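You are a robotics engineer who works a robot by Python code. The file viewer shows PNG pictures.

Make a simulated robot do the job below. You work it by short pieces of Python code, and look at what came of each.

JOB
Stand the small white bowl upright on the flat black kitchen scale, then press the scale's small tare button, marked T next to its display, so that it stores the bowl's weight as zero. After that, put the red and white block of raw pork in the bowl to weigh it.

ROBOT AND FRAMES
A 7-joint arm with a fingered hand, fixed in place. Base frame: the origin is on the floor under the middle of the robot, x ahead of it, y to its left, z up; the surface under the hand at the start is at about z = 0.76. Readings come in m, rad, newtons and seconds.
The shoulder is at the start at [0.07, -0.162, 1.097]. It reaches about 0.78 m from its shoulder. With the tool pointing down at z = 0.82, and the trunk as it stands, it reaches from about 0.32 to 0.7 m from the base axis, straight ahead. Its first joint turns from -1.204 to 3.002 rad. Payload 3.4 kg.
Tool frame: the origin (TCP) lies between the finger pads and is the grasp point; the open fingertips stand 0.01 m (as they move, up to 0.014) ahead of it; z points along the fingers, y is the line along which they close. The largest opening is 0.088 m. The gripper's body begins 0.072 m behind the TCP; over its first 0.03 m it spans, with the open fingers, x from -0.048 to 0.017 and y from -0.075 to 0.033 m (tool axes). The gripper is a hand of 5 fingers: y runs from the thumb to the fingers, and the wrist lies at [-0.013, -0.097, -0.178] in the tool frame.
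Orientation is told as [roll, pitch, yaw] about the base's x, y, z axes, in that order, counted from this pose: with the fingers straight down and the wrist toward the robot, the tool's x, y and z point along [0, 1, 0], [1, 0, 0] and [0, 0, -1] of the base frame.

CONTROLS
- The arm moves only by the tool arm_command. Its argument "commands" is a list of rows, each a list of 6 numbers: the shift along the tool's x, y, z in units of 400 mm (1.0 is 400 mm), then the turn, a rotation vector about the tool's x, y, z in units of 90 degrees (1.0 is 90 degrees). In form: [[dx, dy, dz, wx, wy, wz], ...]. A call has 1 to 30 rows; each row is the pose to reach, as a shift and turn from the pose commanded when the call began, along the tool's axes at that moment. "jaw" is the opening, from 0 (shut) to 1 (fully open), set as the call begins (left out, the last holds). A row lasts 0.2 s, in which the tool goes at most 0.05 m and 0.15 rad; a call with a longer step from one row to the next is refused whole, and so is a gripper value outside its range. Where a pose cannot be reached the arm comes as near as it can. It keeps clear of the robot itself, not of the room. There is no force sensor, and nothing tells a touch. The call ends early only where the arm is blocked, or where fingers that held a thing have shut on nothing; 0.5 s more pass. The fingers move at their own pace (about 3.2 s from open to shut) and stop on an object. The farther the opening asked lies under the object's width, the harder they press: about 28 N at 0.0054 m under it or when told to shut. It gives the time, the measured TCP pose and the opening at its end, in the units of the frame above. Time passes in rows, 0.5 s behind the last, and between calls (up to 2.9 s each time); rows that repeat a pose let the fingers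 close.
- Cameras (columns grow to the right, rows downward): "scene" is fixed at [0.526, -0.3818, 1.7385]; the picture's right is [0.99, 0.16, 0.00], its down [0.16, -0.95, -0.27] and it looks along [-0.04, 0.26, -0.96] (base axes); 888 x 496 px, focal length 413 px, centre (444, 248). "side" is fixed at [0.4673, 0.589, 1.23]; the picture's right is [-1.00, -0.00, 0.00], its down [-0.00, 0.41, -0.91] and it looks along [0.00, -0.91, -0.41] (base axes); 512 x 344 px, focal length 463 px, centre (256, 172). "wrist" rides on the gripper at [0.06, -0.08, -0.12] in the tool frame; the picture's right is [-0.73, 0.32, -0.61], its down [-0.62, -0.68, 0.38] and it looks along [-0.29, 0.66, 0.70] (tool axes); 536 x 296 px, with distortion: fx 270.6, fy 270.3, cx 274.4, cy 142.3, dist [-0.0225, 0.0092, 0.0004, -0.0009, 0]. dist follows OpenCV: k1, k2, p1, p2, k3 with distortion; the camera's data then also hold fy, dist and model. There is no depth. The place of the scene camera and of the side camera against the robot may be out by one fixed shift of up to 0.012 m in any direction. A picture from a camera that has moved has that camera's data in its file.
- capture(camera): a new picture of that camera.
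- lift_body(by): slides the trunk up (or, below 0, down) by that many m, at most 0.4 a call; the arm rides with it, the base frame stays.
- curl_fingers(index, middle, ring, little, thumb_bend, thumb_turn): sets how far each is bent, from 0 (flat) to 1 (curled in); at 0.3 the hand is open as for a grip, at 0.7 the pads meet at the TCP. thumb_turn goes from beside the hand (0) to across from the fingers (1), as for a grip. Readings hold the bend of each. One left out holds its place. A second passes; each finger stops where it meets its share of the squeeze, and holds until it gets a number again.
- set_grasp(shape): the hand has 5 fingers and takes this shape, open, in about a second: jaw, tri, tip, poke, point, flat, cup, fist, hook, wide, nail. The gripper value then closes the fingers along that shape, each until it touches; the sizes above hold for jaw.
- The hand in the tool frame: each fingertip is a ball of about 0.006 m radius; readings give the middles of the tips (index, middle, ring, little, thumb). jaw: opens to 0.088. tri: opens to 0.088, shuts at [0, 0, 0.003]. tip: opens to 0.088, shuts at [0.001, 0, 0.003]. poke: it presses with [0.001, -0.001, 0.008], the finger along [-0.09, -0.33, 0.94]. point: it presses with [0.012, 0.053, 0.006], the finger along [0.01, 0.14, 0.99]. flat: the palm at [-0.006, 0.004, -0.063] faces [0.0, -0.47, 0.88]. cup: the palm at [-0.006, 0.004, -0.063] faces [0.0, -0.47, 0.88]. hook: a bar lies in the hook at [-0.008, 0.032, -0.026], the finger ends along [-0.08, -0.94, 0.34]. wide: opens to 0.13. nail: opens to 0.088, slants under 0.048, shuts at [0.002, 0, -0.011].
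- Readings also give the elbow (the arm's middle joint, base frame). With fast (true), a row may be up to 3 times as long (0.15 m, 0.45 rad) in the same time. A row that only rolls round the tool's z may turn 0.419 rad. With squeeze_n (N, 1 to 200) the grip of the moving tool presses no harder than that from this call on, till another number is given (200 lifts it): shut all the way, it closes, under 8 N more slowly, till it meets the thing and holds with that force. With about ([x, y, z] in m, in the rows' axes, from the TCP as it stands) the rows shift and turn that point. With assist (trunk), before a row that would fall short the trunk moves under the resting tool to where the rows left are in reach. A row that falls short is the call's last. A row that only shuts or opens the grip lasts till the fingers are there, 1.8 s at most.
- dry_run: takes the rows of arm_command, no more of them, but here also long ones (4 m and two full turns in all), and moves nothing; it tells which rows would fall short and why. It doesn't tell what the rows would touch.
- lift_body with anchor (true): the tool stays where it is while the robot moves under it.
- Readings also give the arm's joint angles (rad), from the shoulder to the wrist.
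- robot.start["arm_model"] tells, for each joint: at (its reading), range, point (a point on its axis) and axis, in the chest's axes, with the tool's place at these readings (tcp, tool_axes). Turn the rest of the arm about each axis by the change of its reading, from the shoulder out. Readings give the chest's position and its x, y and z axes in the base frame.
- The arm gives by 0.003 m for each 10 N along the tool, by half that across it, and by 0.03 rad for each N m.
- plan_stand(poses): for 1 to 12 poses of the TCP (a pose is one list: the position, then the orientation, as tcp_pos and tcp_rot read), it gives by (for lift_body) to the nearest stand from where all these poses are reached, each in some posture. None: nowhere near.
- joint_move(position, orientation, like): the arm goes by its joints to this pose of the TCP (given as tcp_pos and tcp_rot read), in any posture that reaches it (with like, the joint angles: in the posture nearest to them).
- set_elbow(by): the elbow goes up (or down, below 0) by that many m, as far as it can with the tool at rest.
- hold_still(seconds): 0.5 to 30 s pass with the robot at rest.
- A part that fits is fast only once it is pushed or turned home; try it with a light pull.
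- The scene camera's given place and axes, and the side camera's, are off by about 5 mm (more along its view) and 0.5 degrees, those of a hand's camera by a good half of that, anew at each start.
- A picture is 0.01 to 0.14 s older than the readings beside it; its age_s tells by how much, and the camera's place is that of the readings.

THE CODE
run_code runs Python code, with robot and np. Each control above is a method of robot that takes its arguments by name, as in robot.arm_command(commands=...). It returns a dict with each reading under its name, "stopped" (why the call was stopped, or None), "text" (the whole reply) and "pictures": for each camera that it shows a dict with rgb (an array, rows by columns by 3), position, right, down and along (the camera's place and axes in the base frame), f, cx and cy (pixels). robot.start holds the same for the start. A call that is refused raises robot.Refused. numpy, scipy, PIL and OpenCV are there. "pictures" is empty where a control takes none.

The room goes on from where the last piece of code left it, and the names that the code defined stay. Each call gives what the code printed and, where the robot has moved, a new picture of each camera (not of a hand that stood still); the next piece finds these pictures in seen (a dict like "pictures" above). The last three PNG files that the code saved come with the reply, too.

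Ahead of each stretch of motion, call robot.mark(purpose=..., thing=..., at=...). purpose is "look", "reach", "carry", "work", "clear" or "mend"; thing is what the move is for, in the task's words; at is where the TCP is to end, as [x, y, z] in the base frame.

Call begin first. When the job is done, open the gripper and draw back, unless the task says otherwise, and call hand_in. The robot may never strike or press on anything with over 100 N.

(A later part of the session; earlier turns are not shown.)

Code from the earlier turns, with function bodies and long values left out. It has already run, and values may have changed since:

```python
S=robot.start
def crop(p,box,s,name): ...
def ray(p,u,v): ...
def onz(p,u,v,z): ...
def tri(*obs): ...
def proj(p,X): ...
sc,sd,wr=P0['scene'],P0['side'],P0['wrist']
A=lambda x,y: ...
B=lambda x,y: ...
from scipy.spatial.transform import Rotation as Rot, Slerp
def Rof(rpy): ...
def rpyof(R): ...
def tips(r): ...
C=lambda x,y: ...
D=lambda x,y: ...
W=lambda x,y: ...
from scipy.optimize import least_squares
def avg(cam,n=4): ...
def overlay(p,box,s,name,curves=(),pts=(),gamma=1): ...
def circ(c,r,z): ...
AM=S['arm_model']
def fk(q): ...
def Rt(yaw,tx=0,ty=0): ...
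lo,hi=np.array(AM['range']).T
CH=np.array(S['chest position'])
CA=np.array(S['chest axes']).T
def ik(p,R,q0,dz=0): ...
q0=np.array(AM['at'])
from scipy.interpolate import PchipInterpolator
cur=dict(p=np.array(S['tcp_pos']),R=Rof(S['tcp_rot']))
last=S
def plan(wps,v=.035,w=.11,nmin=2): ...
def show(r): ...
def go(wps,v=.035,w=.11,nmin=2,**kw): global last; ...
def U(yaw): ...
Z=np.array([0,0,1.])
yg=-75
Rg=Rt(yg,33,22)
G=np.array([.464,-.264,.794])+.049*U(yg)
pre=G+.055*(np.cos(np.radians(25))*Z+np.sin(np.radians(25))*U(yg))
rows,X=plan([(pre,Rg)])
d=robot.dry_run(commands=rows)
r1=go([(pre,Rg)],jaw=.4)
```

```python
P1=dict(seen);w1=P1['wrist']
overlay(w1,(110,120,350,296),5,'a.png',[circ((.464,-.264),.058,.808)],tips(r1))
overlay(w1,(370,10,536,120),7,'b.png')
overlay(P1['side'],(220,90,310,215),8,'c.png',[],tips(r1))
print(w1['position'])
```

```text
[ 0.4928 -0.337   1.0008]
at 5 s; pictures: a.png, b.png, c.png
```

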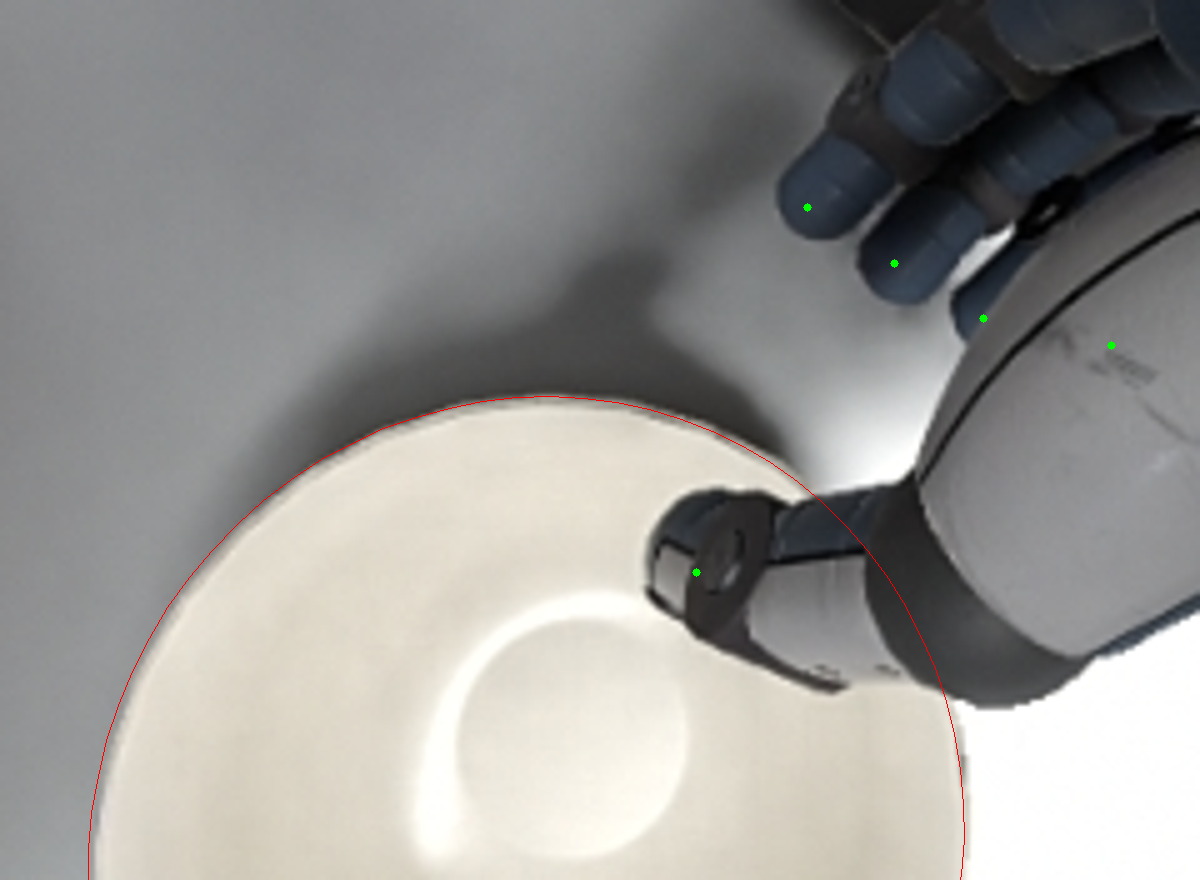

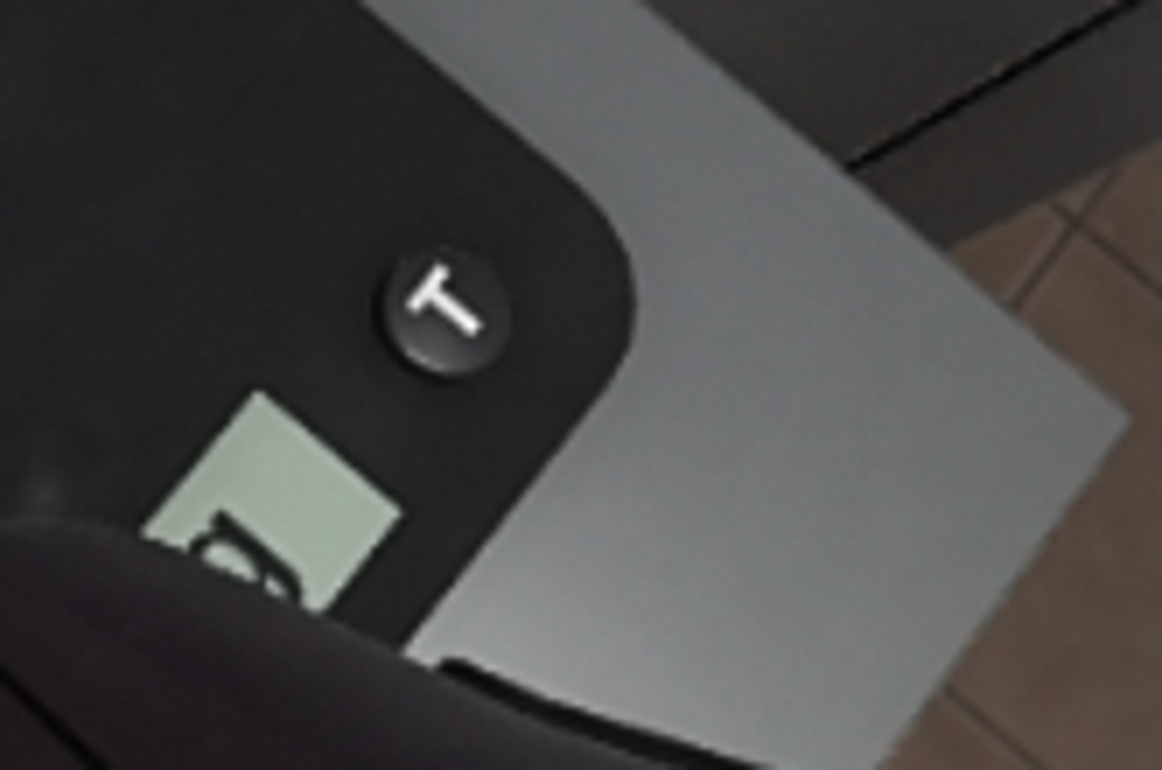

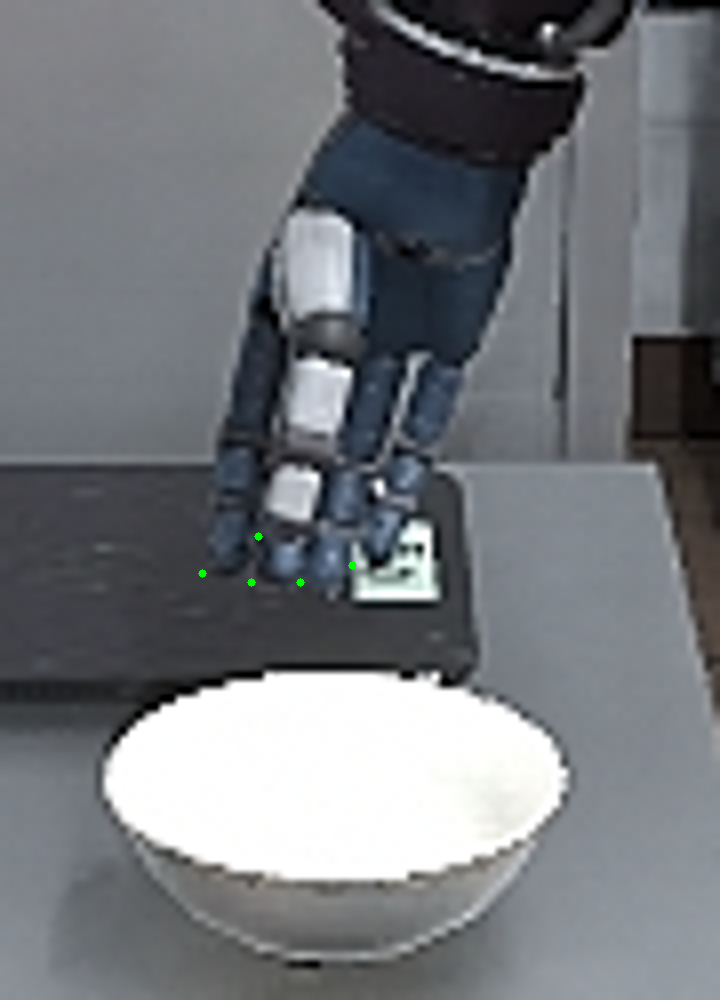

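```python
E=lambda x,y:(w1,110+x/5,120+y/5)
F=lambda x,y:(w1,370+x/7,10+y/7)
H=lambda x,y:(sd,220+x/8,90+y/8)
def kind(p): return 2 if 'dist' in p else (0 if p['position'][2]>1.6 else 1)
def corr(p,x):
    k=kind(p);d=x[6*k:6*k+6];M=np.stack([p['right'],p['down'],p['along']],1)
    q=dict(p);q['position']=p['position']+M@d[:3]+(x[18:21] if k<2 else 0)
    M=M@Rot.from_rotvec(d[3:]).as_matrix();q['right'],q['down'],q['along']=M.T;return q
T0,T1=tips(S),tips(r1)
known=[(T0[0],(sd,160+234/7,497/7)),(T0[4],(sd,160+670/7,488/7)),(T1[0],H(228,553)),(T1[1],H(283,564)),(T1[2],H(328,566)),(T1[3],H(378,545)),(T1[0],E(822,196)),(T1[1],E(903,260))]
LM={'T':[A(146,965),B(692,150),F(450,308)],'d1':[A(197,901),B(657,175),F(258,390)],'d2':[A(131,892),B(730,175),F(403,512)],
'd3':[A(157,717),B(735,245)],'d4':[A(223,727),B(657,245)],'corner':[(sc,348.5,450),B(925,127),F(1132,415)],
'fat':[C(724,410),D(198,453),W(378,405)],'green':[D(160,198),W(565,337)],'box1':[D(80,175),W(503,155)],'box2':[D(122,450),W(446,358)],'box3':[D(148,60),W(762,365)],
'bowlfloor':[E(573,738),(sc,390+410/12,270+420/12)]}
rim=[E(*q) for q in [(100,860),(128,715),(190,590),(320,463),(440,412),(550,399),(690,423),(790,478),(964,780)]]+[A(*q) for q in [(168,261),(474,261),(321,107),(321,415)]]+[B(*q) for q in [(441,400),(846,400),(643,306),(643,493)]]
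def bundle():
    names=list(LM);x0=np.r_[np.zeros(21),.464,-.264,.806,.058,np.concatenate([tri(*LM[n])[0] for n in names])]
    sig=np.r_[[.004,.004,.007,.009,.009,.009]*2,[.003]*3,[.005]*3,[.006]*3]
    def f(x):
        r=[x[:21]/sig]
        for X,(p,u,v) in known: r.append((proj(corr(p,x),X)[0]-[u,v])/(1.3 if kind(p)==2 else .6))
        for i,n in enumerate(names):
            for p,u,v in LM[n]: r.append((proj(corr(p,x),x[25+3*i:28+3*i])[0]-[u,v])/(1.1 if kind(p)==2 else .6))
        for p,u,v in rim: r.append([(np.linalg.norm(onz(corr(p,x),u,v,x[23])[:2]-x[21:23])-x[24])/.0015])
        return np.concatenate(r)
    s=least_squares(f,x0,x_scale=.01);x=s.x;sd_=np.sqrt(np.diag(np.linalg.inv(s.jac.T@s.jac)))
    print('rms',np.sqrt(np.mean(s.fun**2)),'bowl',x[21:25].round(4),sd_[21:25].round(4))
    for i,n in enumerate(names): print(n,x[25+3*i:28+3*i].round(4),sd_[25+3*i:28+3*i].round(4))
    return x,{n:x[25+3*i:28+3*i] for i,n in enumerate(names)}
XC,L=bundle();print(XC[:21].round(4))
```

```text
rms 0.4247296251320057 bowl [ 0.4632 -0.262   0.8074  0.0587] [0.0007 0.001  0.001  0.0005]
T [ 0.4428 -0.5226  0.7781] [0.0011 0.0023 0.0022]
d1 [ 0.4559 -0.4975  0.7773] [0.001  0.0021 0.0022]
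d2 [ 0.431  -0.4982  0.7766] [0.0011 0.0021 0.0022]
d3 [ 0.4299 -0.4368  0.7771] [0.0012 0.002  0.0021]
d4 [ 0.4558 -0.4364  0.7772] [0.0012 0.002  0.0021]
corner [ 0.3509 -0.5996  0.756 ] [0.0016 0.0028 0.0023]
fat [0.6321 0.0287 0.7962] [0.0015 0.0018 0.0023]
green [ 0.644  -0.0053  0.8635] [0.0015 0.0017 0.002 ]
box1 [0.6564 0.0263 0.8908] [0.0015 0.0018 0.0019]
box2 [0.6549 0.0279 0.7966] [0.0017 0.002  0.0025]
box3 [ 0.6548 -0.0453  0.8888] [0.0015 0.0017 0.0018]
bowlfloor [ 0.4632 -0.2604  0.7624] [0.0014 0.0029 0.0101]
[ 0.0005 -0.001  -0.0057  0.0007  0.002   0.0067 -0.001  -0.0006  0.0034
 -0.0103 -0.0034 -0.0035 -0.0008  0.0004 -0.0003 -0.0022 -0.0042  0.0002
  0.0033 -0.0016  0.0048]
at 5 s; pictures: none, as the robot has not moved
```

```python
BC=np.array([.4635,-.2622,.7935])
G=BC+.050*U(yg)
robot.mark(purpose='reach',thing='small white bowl',at=G.tolist())
go([(G,Rg)],v=.015)
r2=robot.arm_command(commands=[[0]*6],jaw=0,squeeze_n=22);show(r2)
P2=r2['pictures']
overlay(P2['side'],(210,100,320,225),8,'a.png')
overlay(P2['wrist'],(120,100,380,296),4,'b.png')
```

```text
rows 5 err [-0.0019 -0.001   0.0004] [0.001 0.    0.004]
stopped None
t 6.2
tcp_pos [0.4745, -0.3115, 0.7939]
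tcp_rot [0.384, 0.577, -1.305]
finger_gap 0.0346
bend [0.54, 0.54, 0.54, 0.54, 0.55, 1.0]
fingertips [[0.0044, 0.0237, 0.0045], [-0.0094, 0.0244, 0.0029], [-0.0227, 0.0239, -0.0006], [-0.0364, 0.0261, -0.0102], [-0.0004, -0.0253, 0.0023]]
joint angles [1.663, 1.25, -2.098, 1.852, -1.925, 0.904, -0.864]
elbow [0.1926, -0.4446, 1.0937]
chest position [0.0016, -0.0028, 1.0963]
stopped None
t 8.3
tcp_pos [0.4747, -0.3116, 0.7937]
tcp_rot [0.382, 0.575, -1.307]
finger_gap 0.0
bend [0.69, 0.72, 0.72, 0.72, 0.68, 1.0]
fingertips [[0.0059, 0.0027, 0.0042], [-0.0081, 0.0007, 0.0028], [-0.0236, -0.0008, 0.0], [-0.0357, -0.0004, -0.0108], [0.001, -0.0082, 0.0019]]
joint angles [1.663, 1.25, -2.098, 1.852, -1.927, 0.906, -0.862]
elbow [0.1926, -0.4446, 1.0937]
chest position [0.0017, -0.0028, 1.0963]
Traceback (most recent call last):
  File "code10", line 8, in <module>
    overlay(P2['side'],(210,100,320,225),8,'a.png')
            ~~^^^^^^^^
KeyError: 'side'
at 8 s; pictures: scene, wrist, side
```

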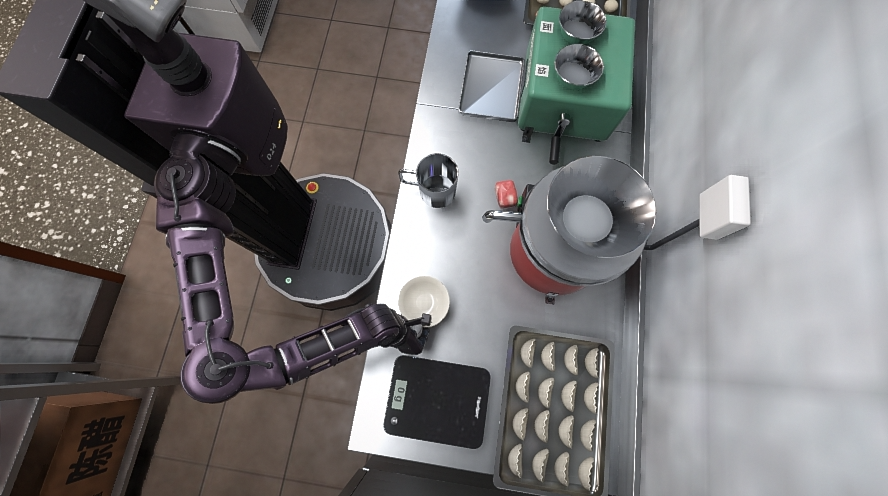

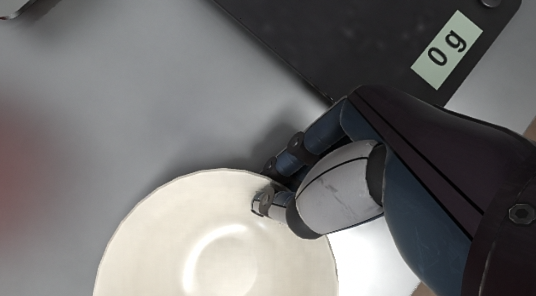

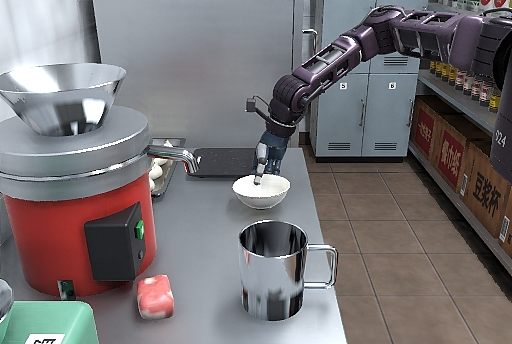

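```python
P2=dict(seen)
rc=[circ((.4632,-.262),.0587,.8074)]
overlay(corr(P2['side'],XC),(210,120,320,225),9,'a.png',rc)
overlay(corr(P2['wrist'],XC),(80,100,380,296),4,'b.png',rc,tips(r2))
overlay(corr(P2['scene'],XC),(385,265,465,360),10,'c.png',rc)
print(r2['text'])
```

```text
t: 8.3
tcp_pos: [0.4747, -0.3116, 0.7937]
tcp_rot: [0.382, 0.575, -1.307]
finger_gap: 0.0
shape: jaw
bend: [0.69, 0.72, 0.72, 0.72, 0.68, 1.0]
fingertips: [[0.0059, 0.0027, 0.0042], [-0.0081, 0.0007, 0.0028], [-0.0236, -0.0008, 0.0], [-0.0357, -0.0004, -0.0108], [0.001, -0.0082, 0.0019]]
joint angles: [1.663, 1.25, -2.098, 1.852, -1.927, 0.906, -0.862]
elbow: [0.1926, -0.4446, 1.0937]
joints allow a turn about the tool's z of: [1.396, -2.793]
trunk travel left (down, up): [-0.583, 0.357]
chest position: [0.0017, -0.0028, 1.0963]
chest axes: [[1.0, 0.0, -0.0006], [0.0, 1.0, 0.0023], [0.0006, -0.0023, 1.0]]
at 8 s; pictures: a.png, b.png, c.png
```

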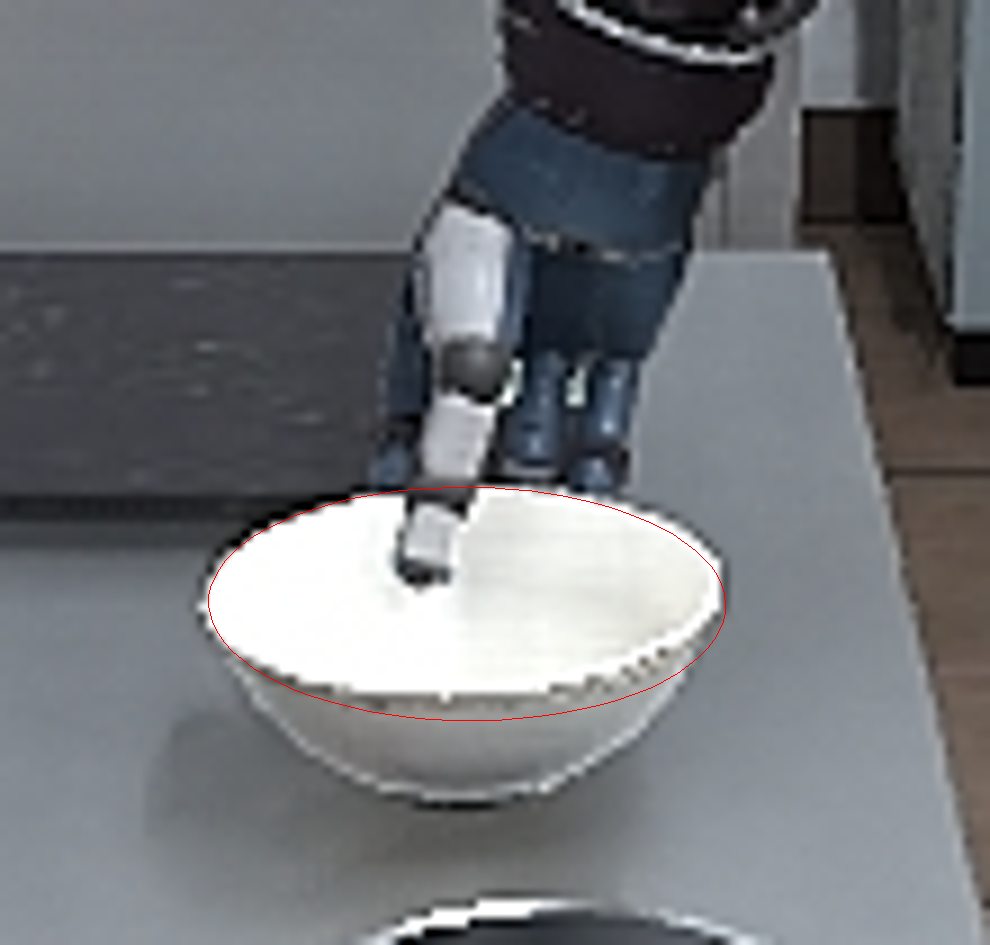

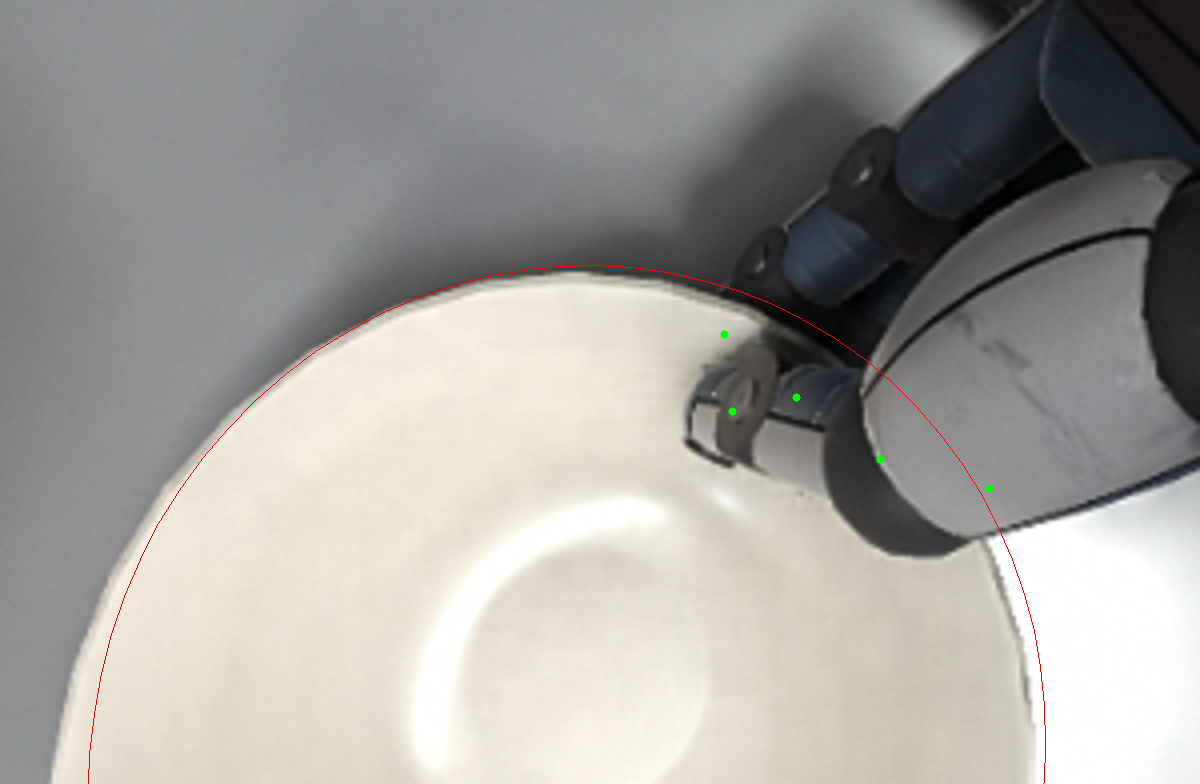

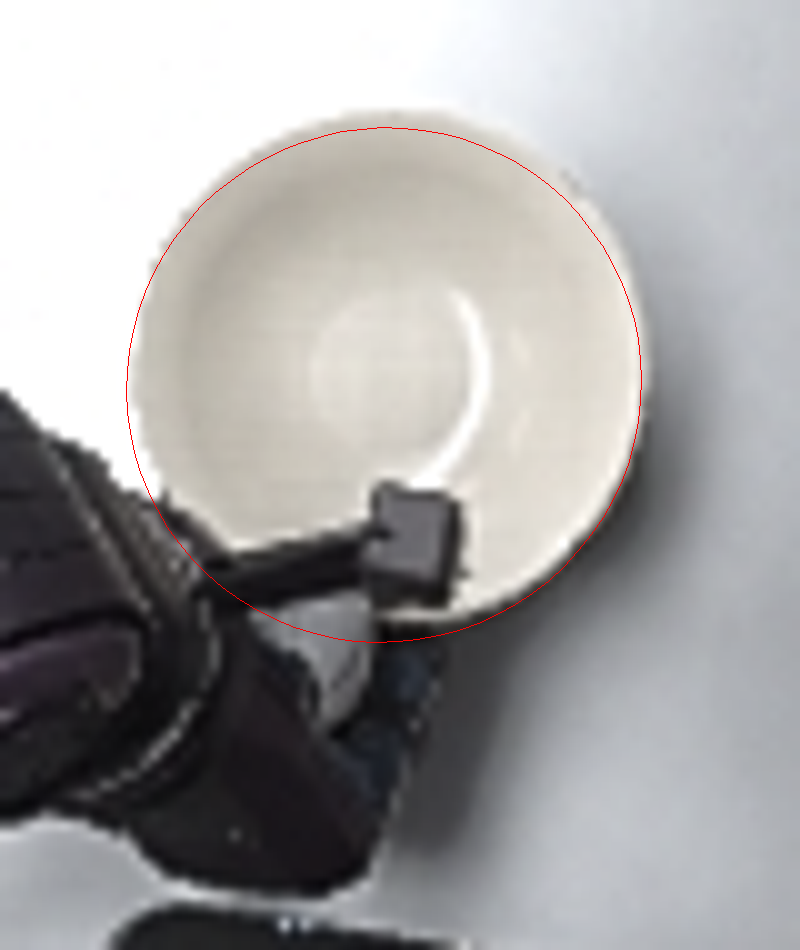

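```python
yp=-97;SC=np.array([.545,-.465,.7935+.020])
robot.mark(purpose='carry',thing='small white bowl',at=(SC+.052*U(yp)).tolist())
r3=go([(G+[.004,-.008,.052],Rt(-76,33,22))],v=.012)
```

```text
rows 6 err [-0.0009 -0.      0.0008] [-0.002  0.001  0.004]
stopped None
t 10.0
tcp_pos [0.4795, -0.3185, 0.8463]
tcp_rot [0.382, 0.574, -1.324]
finger_gap 0.0
bend [0.7, 0.72, 0.72, 0.72, 0.68, 1.0]
fingertips [[0.0052, 0.0024, 0.0037], [-0.0095, 0.0012, 0.0035], [-0.0236, -0.0008, 0.0], [-0.0357, -0.0004, -0.0108], [-0.0002, -0.0086, 0.002]]
joint angles [1.801, 1.297, -2.073, 1.881, -1.827, 1.04, -0.93]
elbow [0.177, -0.4513, 1.1083]
chest position [0.0003, -0.0024, 1.0967]
at 10 s; pictures: scene, wrist, side
```

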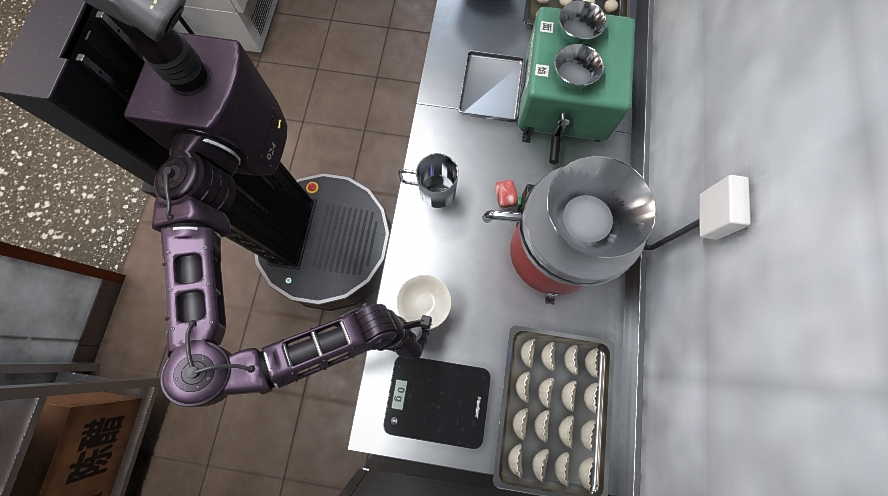

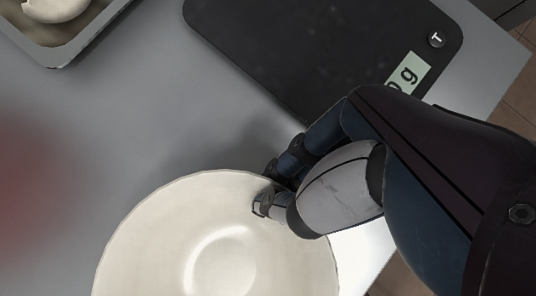

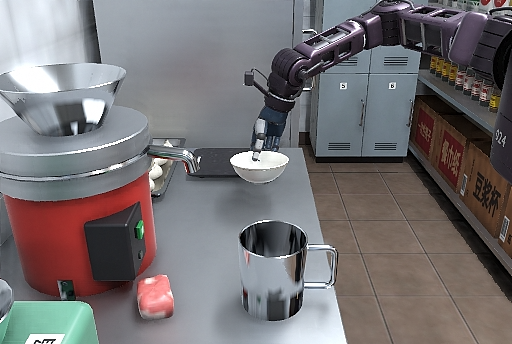

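```python
P3=dict(seen)
overlay(P3['side'],(220,135,300,195),12,'a.png')
overlay(P3['wrist'],(80,140,380,296),4,'b.png')
overlay(P3['scene'],(385,265,465,345),10,'c.png')
```

```text
at 10 s; pictures: a.png, b.png, c.png
```

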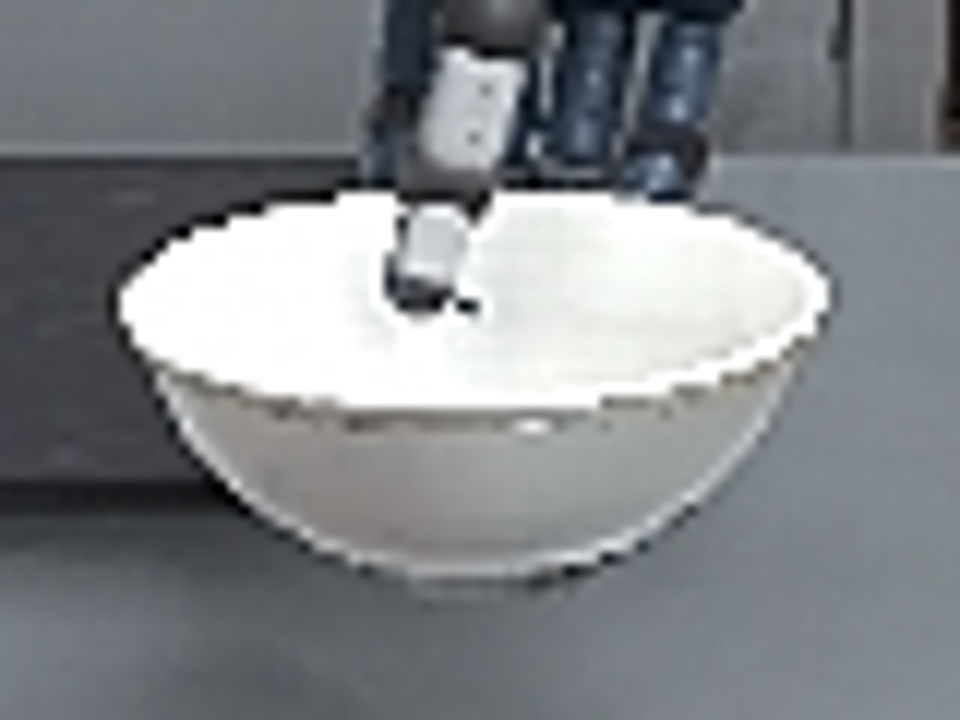

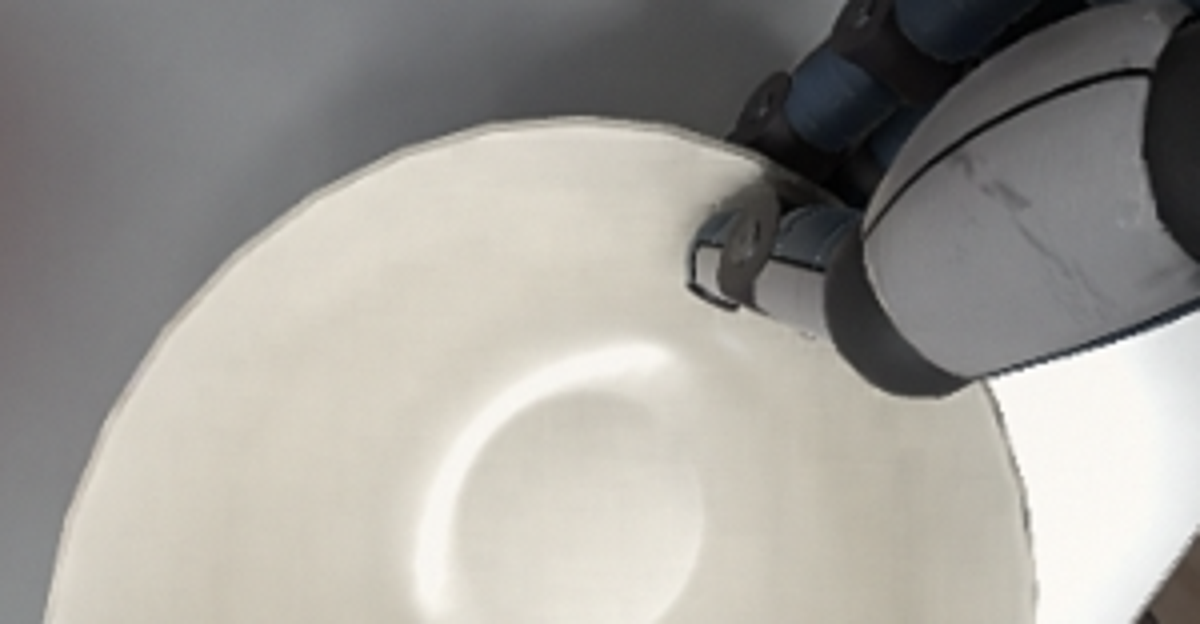

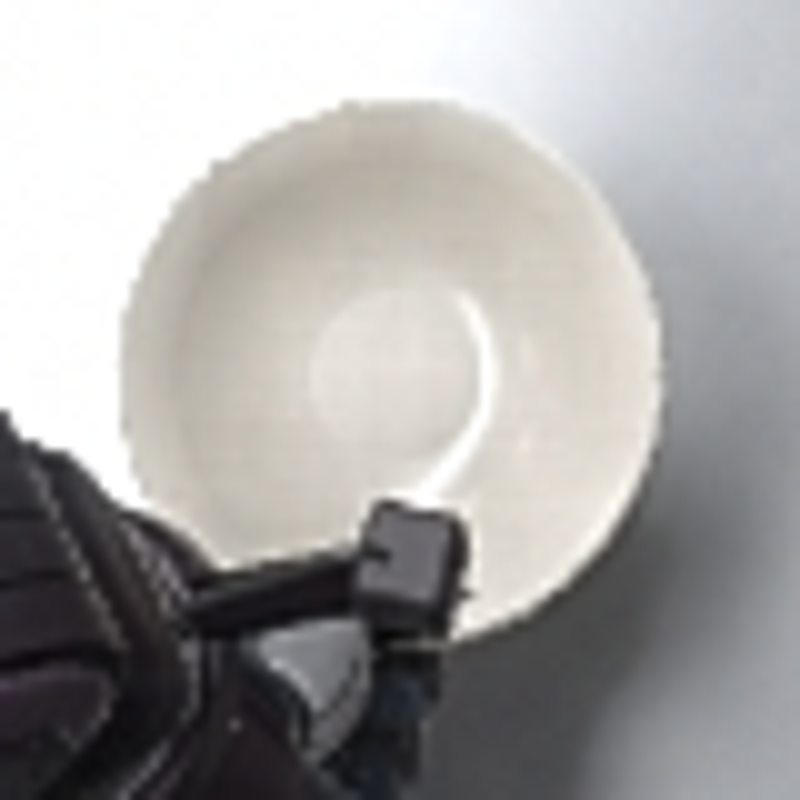

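```python
obs=[(corr(P3['side'],XC),[(220+x/12,135+y/12) for x,y in [(117,308),(832,292),(480,414),(520,189),(240,208),(700,207),(240,395),(720,380)]]),
(corr(P3['wrist'],XC),[(80+x/4,140+y/4) for x,y in [(44,620),(102,422),(230,255),(400,150),(575,116),(720,139),(1000,410),(1036,600)]]),
(corr(P3['scene'],XC),[(385+x/10,265+y/10) for x,y in [(120,370),(664,370),(395,98),(590,562),(200,180)]])]
def rimfit(obs,x0):
    a=np.linspace(0,2*np.pi,4000)
    def f(x):
        Rb=Rot.from_rotvec([x[3],x[4],0]).as_matrix();c=x[:3]+.0587*np.c_[np.cos(a),np.sin(a),0*a]@Rb.T;r=[]
        for p,q in obs:
            u=proj(p,c)
            for k in q:
                i=np.argmin(np.linalg.norm(u[:-1]-k,axis=1));t=u[i+1]-u[i];t/=np.linalg.norm(t);d=k-u[i];r.append(t[0]*d[1]-t[1]*d[0])
        return r
    s=least_squares(f,x0,x_scale=.01);print(s.x.round(4),np.std(s.fun));return s.x
xb=rimfit(obs,[.468,-.265,.863,.07,0])
Rb=Rot.from_rotvec([xb[3],xb[4],0]).as_matrix()
Q=Rot.from_euler('z',-21,degrees=True).as_matrix()@Rb.T
Rp=Q@cur['R']; off=Q@(np.array(r3['tcp_pos'])-xb[:3])
Pp=np.array([.545,-.466,.8074+.020])+off
print(off,Pp,rpyof(Rp))
print('scale',[onz(corr(sc,XC),*A(*q)[1:],.777).round(3) for q in [(155,563),(728,655),(668,1142),(75,1040)]])
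Rm=Slerp([0,1],Rot.from_matrix([cur['R'],Rp]))(.88).as_matrix()
wp=[(Pp+[-.006,.02,.03],Rm),(Pp+[0,0,.005],Rp)]
print(robot.dry_run(commands=plan(wp,v=.025)[0])['text'])
```

```text
[ 0.4684 -0.2666  0.8641  0.0752  0.024 ] 0.47316171968036375
[-0.00829813 -0.05363584 -0.01361732] [ 0.53670187 -0.51963584  0.81378268] [ 0.3898001   0.49712737 -1.68998814]
scale [array([ 0.419, -0.382,  0.777]), array([ 0.638, -0.381,  0.777]), array([ 0.638, -0.551,  0.777]), array([ 0.421, -0.551,  0.777])]
every row is in reach
fingertips at the last pose, as now bent (base frame): [[0.541, -0.522, 0.817], [0.528, -0.516, 0.814], [0.515, -0.512, 0.813], [0.499, -0.513, 0.816], [0.537, -0.512, 0.822]]
at 10 s; pictures: scene, wrist, side
```

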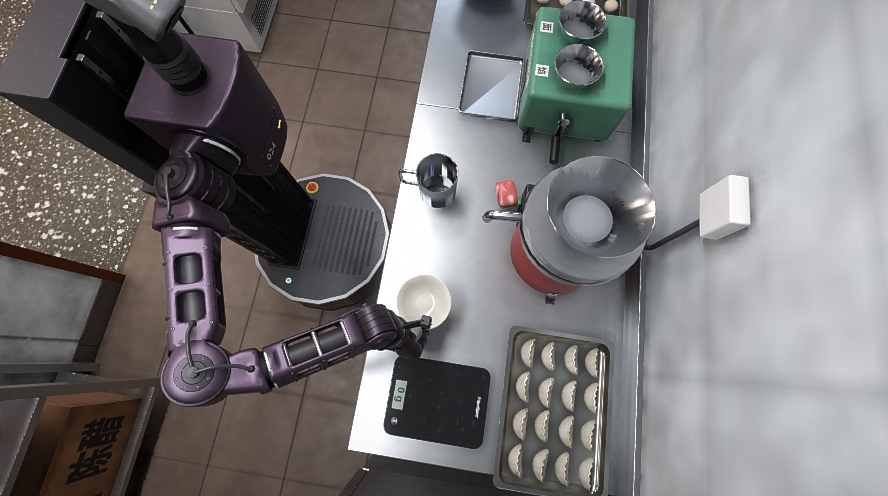

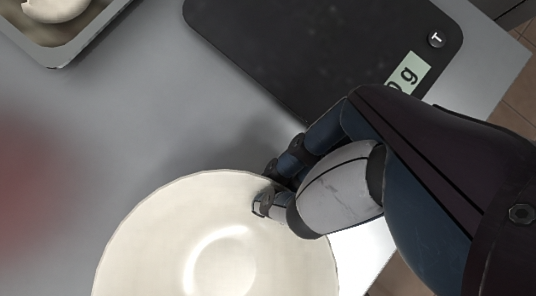

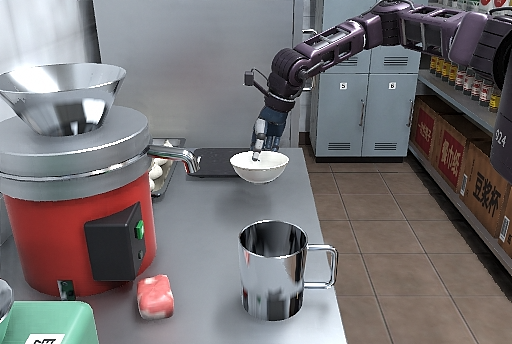

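```python
def vline(obs):
    A_=[];b=[]
    for p,u,v in obs:
        o,d=ray(corr(p,XC),u,v);n=np.array([d[1],-d[0]]);n/=np.linalg.norm(n);A_.append(n);b.append(n@o[:2])
    x=np.linalg.lstsq(np.array(A_),b,rcond=None)[0];return x.round(4),(np.array(A_)@x-b).round(4)
print(vline([F(847,168),F(1130,3),B(841,30)]))
print(vline([F(950,245),F(1160,142),B(903,30)]))
overlay(sc,(320,420,560,496),5,'a.png',gamma=.5)
overlay(sd,(60,0,340,170),4,'b.png')
```

```text
(array([ 0.3778, -0.6838]), array([ 0.0004, -0.0004, -0.    ]))
(array([ 0.3516, -0.6889]), array([ 0.0005, -0.0005, -0.    ]))
at 10 s; pictures: a.png, b.png
```

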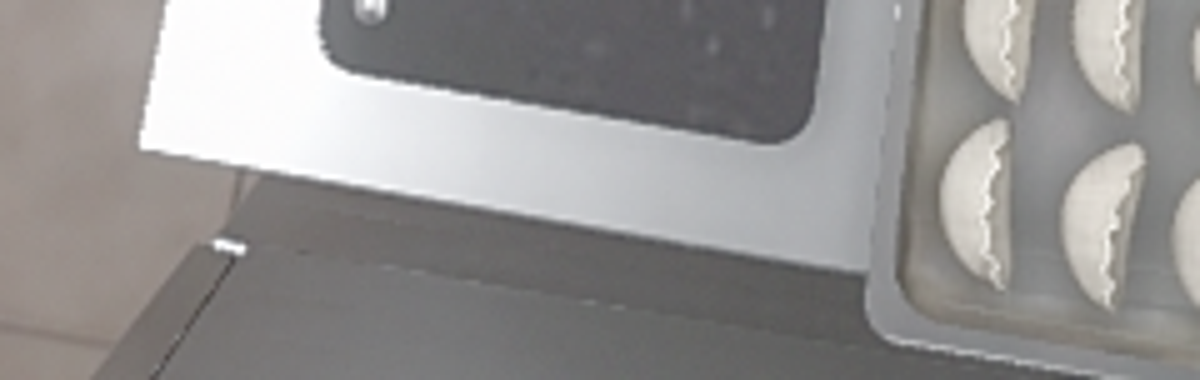

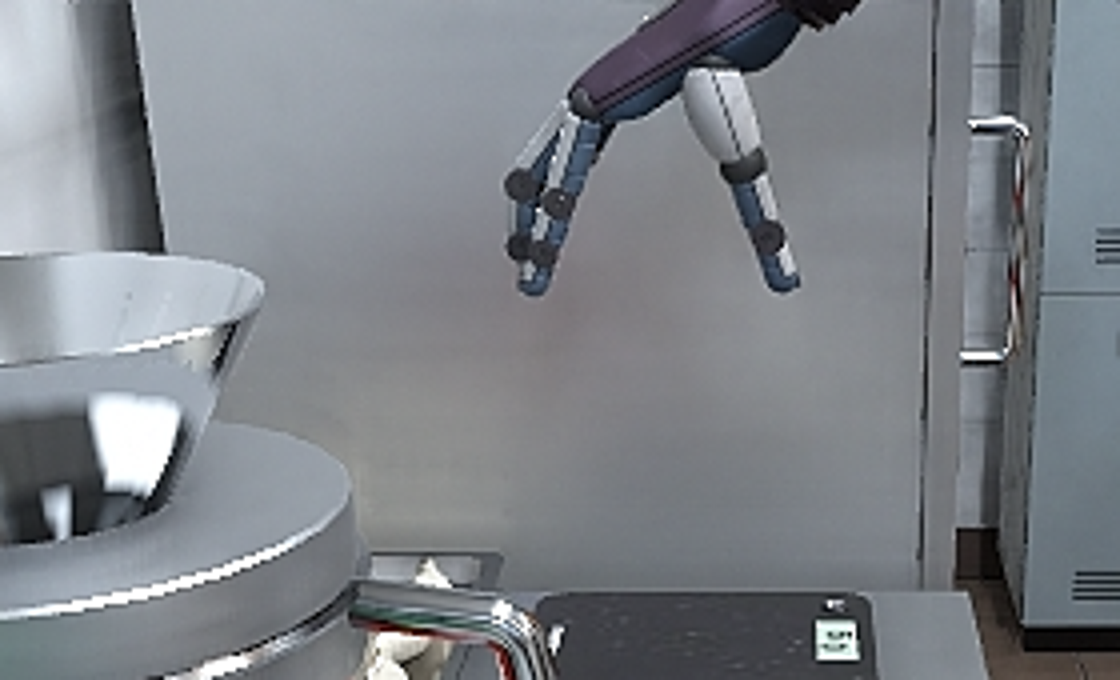

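```python
robot.mark(purpose='carry',thing='small white bowl',at=Pp.tolist())
wp=[(Pp+[-.005,.016,.028],Rm),(Pp+[0,0,.001],Rp)]
r4=go(wp,v=.02)
```

```text
rows 14 err [-0.0013 -0.0005  0.0009] [0.002 0.002 0.   ]
stopped None
t 13.3
tcp_pos [0.5354, -0.5201, 0.8157]
tcp_rot [0.387, 0.499, -1.691]
finger_gap 0.0
bend [0.7, 0.72, 0.72, 0.72, 0.68, 1.0]
fingertips [[0.005, 0.0018, 0.0026], [-0.0096, 0.001, 0.0036], [-0.0239, -0.0006, 0.0003], [-0.0357, -0.0004, -0.0108], [-0.0002, -0.0086, 0.002]]
joint angles [1.614, 1.154, -2.047, 1.049, -1.539, 0.899, -1.286]
elbow [0.2184, -0.4345, 1.0922]
chest position [0.0015, -0.003, 1.0969]
at 13 s; pictures: scene, wrist, side
```

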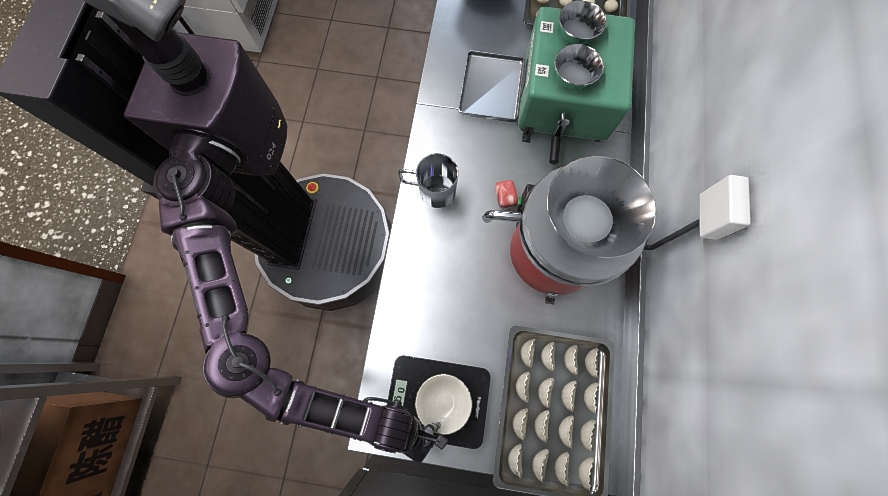

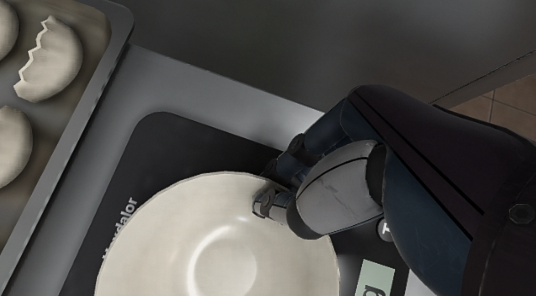

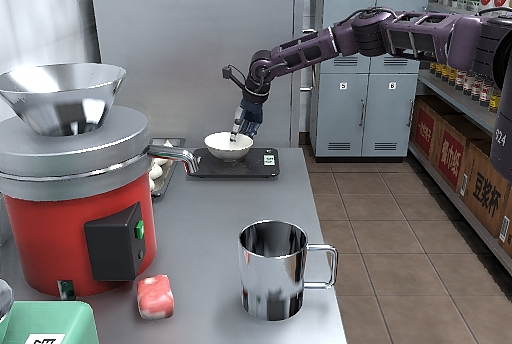

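```python
P4=dict(seen)
overlay(P4['wrist'],(330,200,430,296),9,'a.png',gamma=.7)
overlay(P3['wrist'],(370,10,536,120),7,'b.png',gamma=.7)
overlay(P2['wrist'],(390,0,536,110),7,'c.png',gamma=.7)
```

```text
at 13 s; pictures: a.png, b.png, c.png
```

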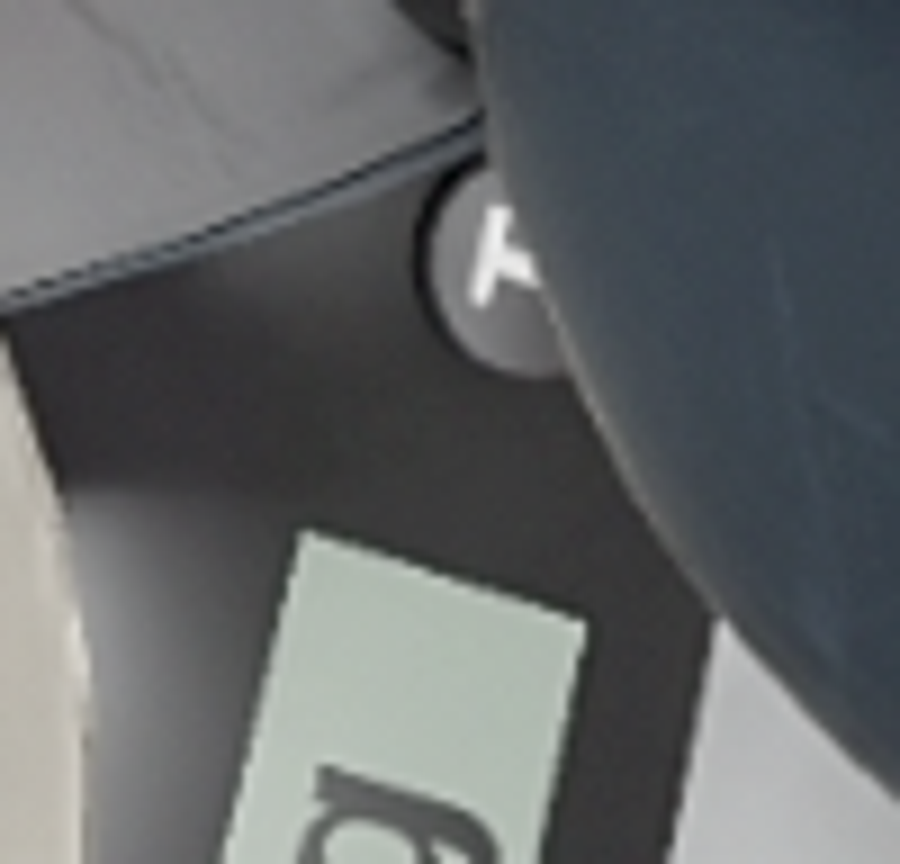

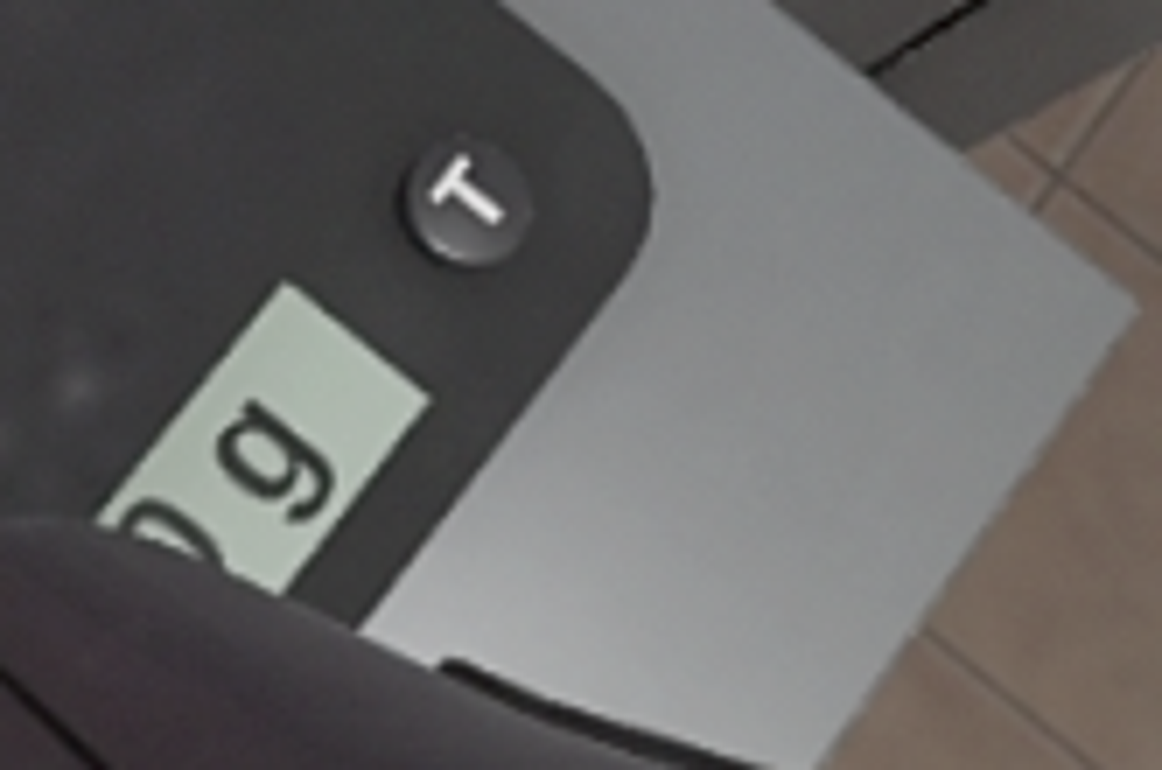

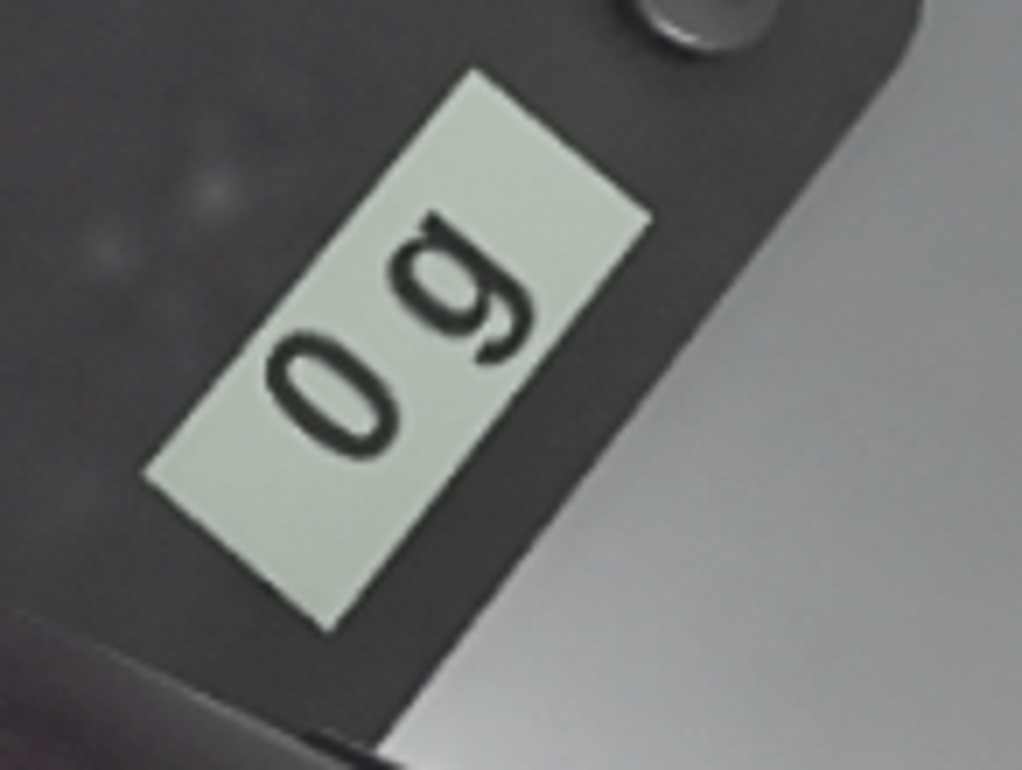

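```python
a4=lambda x,y:(P4['wrist'],330+x/9,200+y/9)
a3=lambda x,y:(P3['wrist'],370+x/7,10+y/7)
a2=lambda x,y:(P2['wrist'],390+x/7,y/7)
LM['T']+=[a3(470,198)]
LM['Tj']=[F(428,287),a3(450,179),a4(490,257)]
LM['d1']+=[a4(302,528),a3(285,281),a2(473,66)]
LM['d2']+=[a4(588,623),a3(432,400),a2(654,216)]
LM['d3']+=[a2(328,635)];LM['d4']+=[a2(140,473)];LM['corner']+=[a3(1140,310)]
XC,L=bundle()
r5=go([(Pp+[0,0,-.002],Rp)],v=.01)
```

```text
rms 0.4555411969575256 bowl [ 0.463  -0.2625  0.8073  0.0586] [0.0007 0.0009 0.001  0.0005]
T [ 0.4432 -0.5237  0.7772] [0.0009 0.0016 0.002 ]
d1 [ 0.4557 -0.4987  0.7764] [0.0007 0.0008 0.0014]
d2 [ 0.4311 -0.499   0.7762] [0.0007 0.0008 0.0014]
d3 [ 0.4304 -0.4382  0.7766] [0.0009 0.0014 0.0018]
d4 [ 0.4556 -0.4378  0.7774] [0.0008 0.0014 0.0019]
corner [ 0.3508 -0.6007  0.7554] [0.0012 0.002  0.0021]
fat [0.632  0.0278 0.796 ] [0.0014 0.0017 0.0022]
green [ 0.6439 -0.006   0.8634] [0.0014 0.0016 0.0019]
box1 [0.6563 0.0256 0.8907] [0.0014 0.0016 0.0018]
box2 [0.6549 0.027  0.7963] [0.0016 0.0018 0.0024]
box3 [ 0.6547 -0.0459  0.8887] [0.0014 0.0016 0.0018]
bowlfloor [ 0.4633 -0.2617  0.7653] [0.0014 0.0027 0.0096]
Tj [ 0.4474 -0.5233  0.7784] [0.0009 0.0009 0.0018]
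rows 2 err [-0.0002  0.001   0.0021] [0.002 0.002 0.   ]
stopped None
t 14.0
tcp_pos [0.5365, -0.5186, 0.8139]
tcp_rot [0.387, 0.499, -1.691]
finger_gap 0.0
bend [0.7, 0.72, 0.72, 0.72, 0.68, 1.0]
fingertips [[0.005, 0.0018, 0.0026], [-0.0096, 0.001, 0.0036], [-0.0239, -0.0006, 0.0003], [-0.0357, -0.0004, -0.0108], [-0.0002, -0.0086, 0.002]]
joint angles [1.607, 1.15, -2.049, 1.047, -1.539, 0.892, -1.285]
elbow [0.2193, -0.4329, 1.088]
chest position [0.0015, -0.003, 1.0969]
at 14 s; pictures: scene, wrist, side
```

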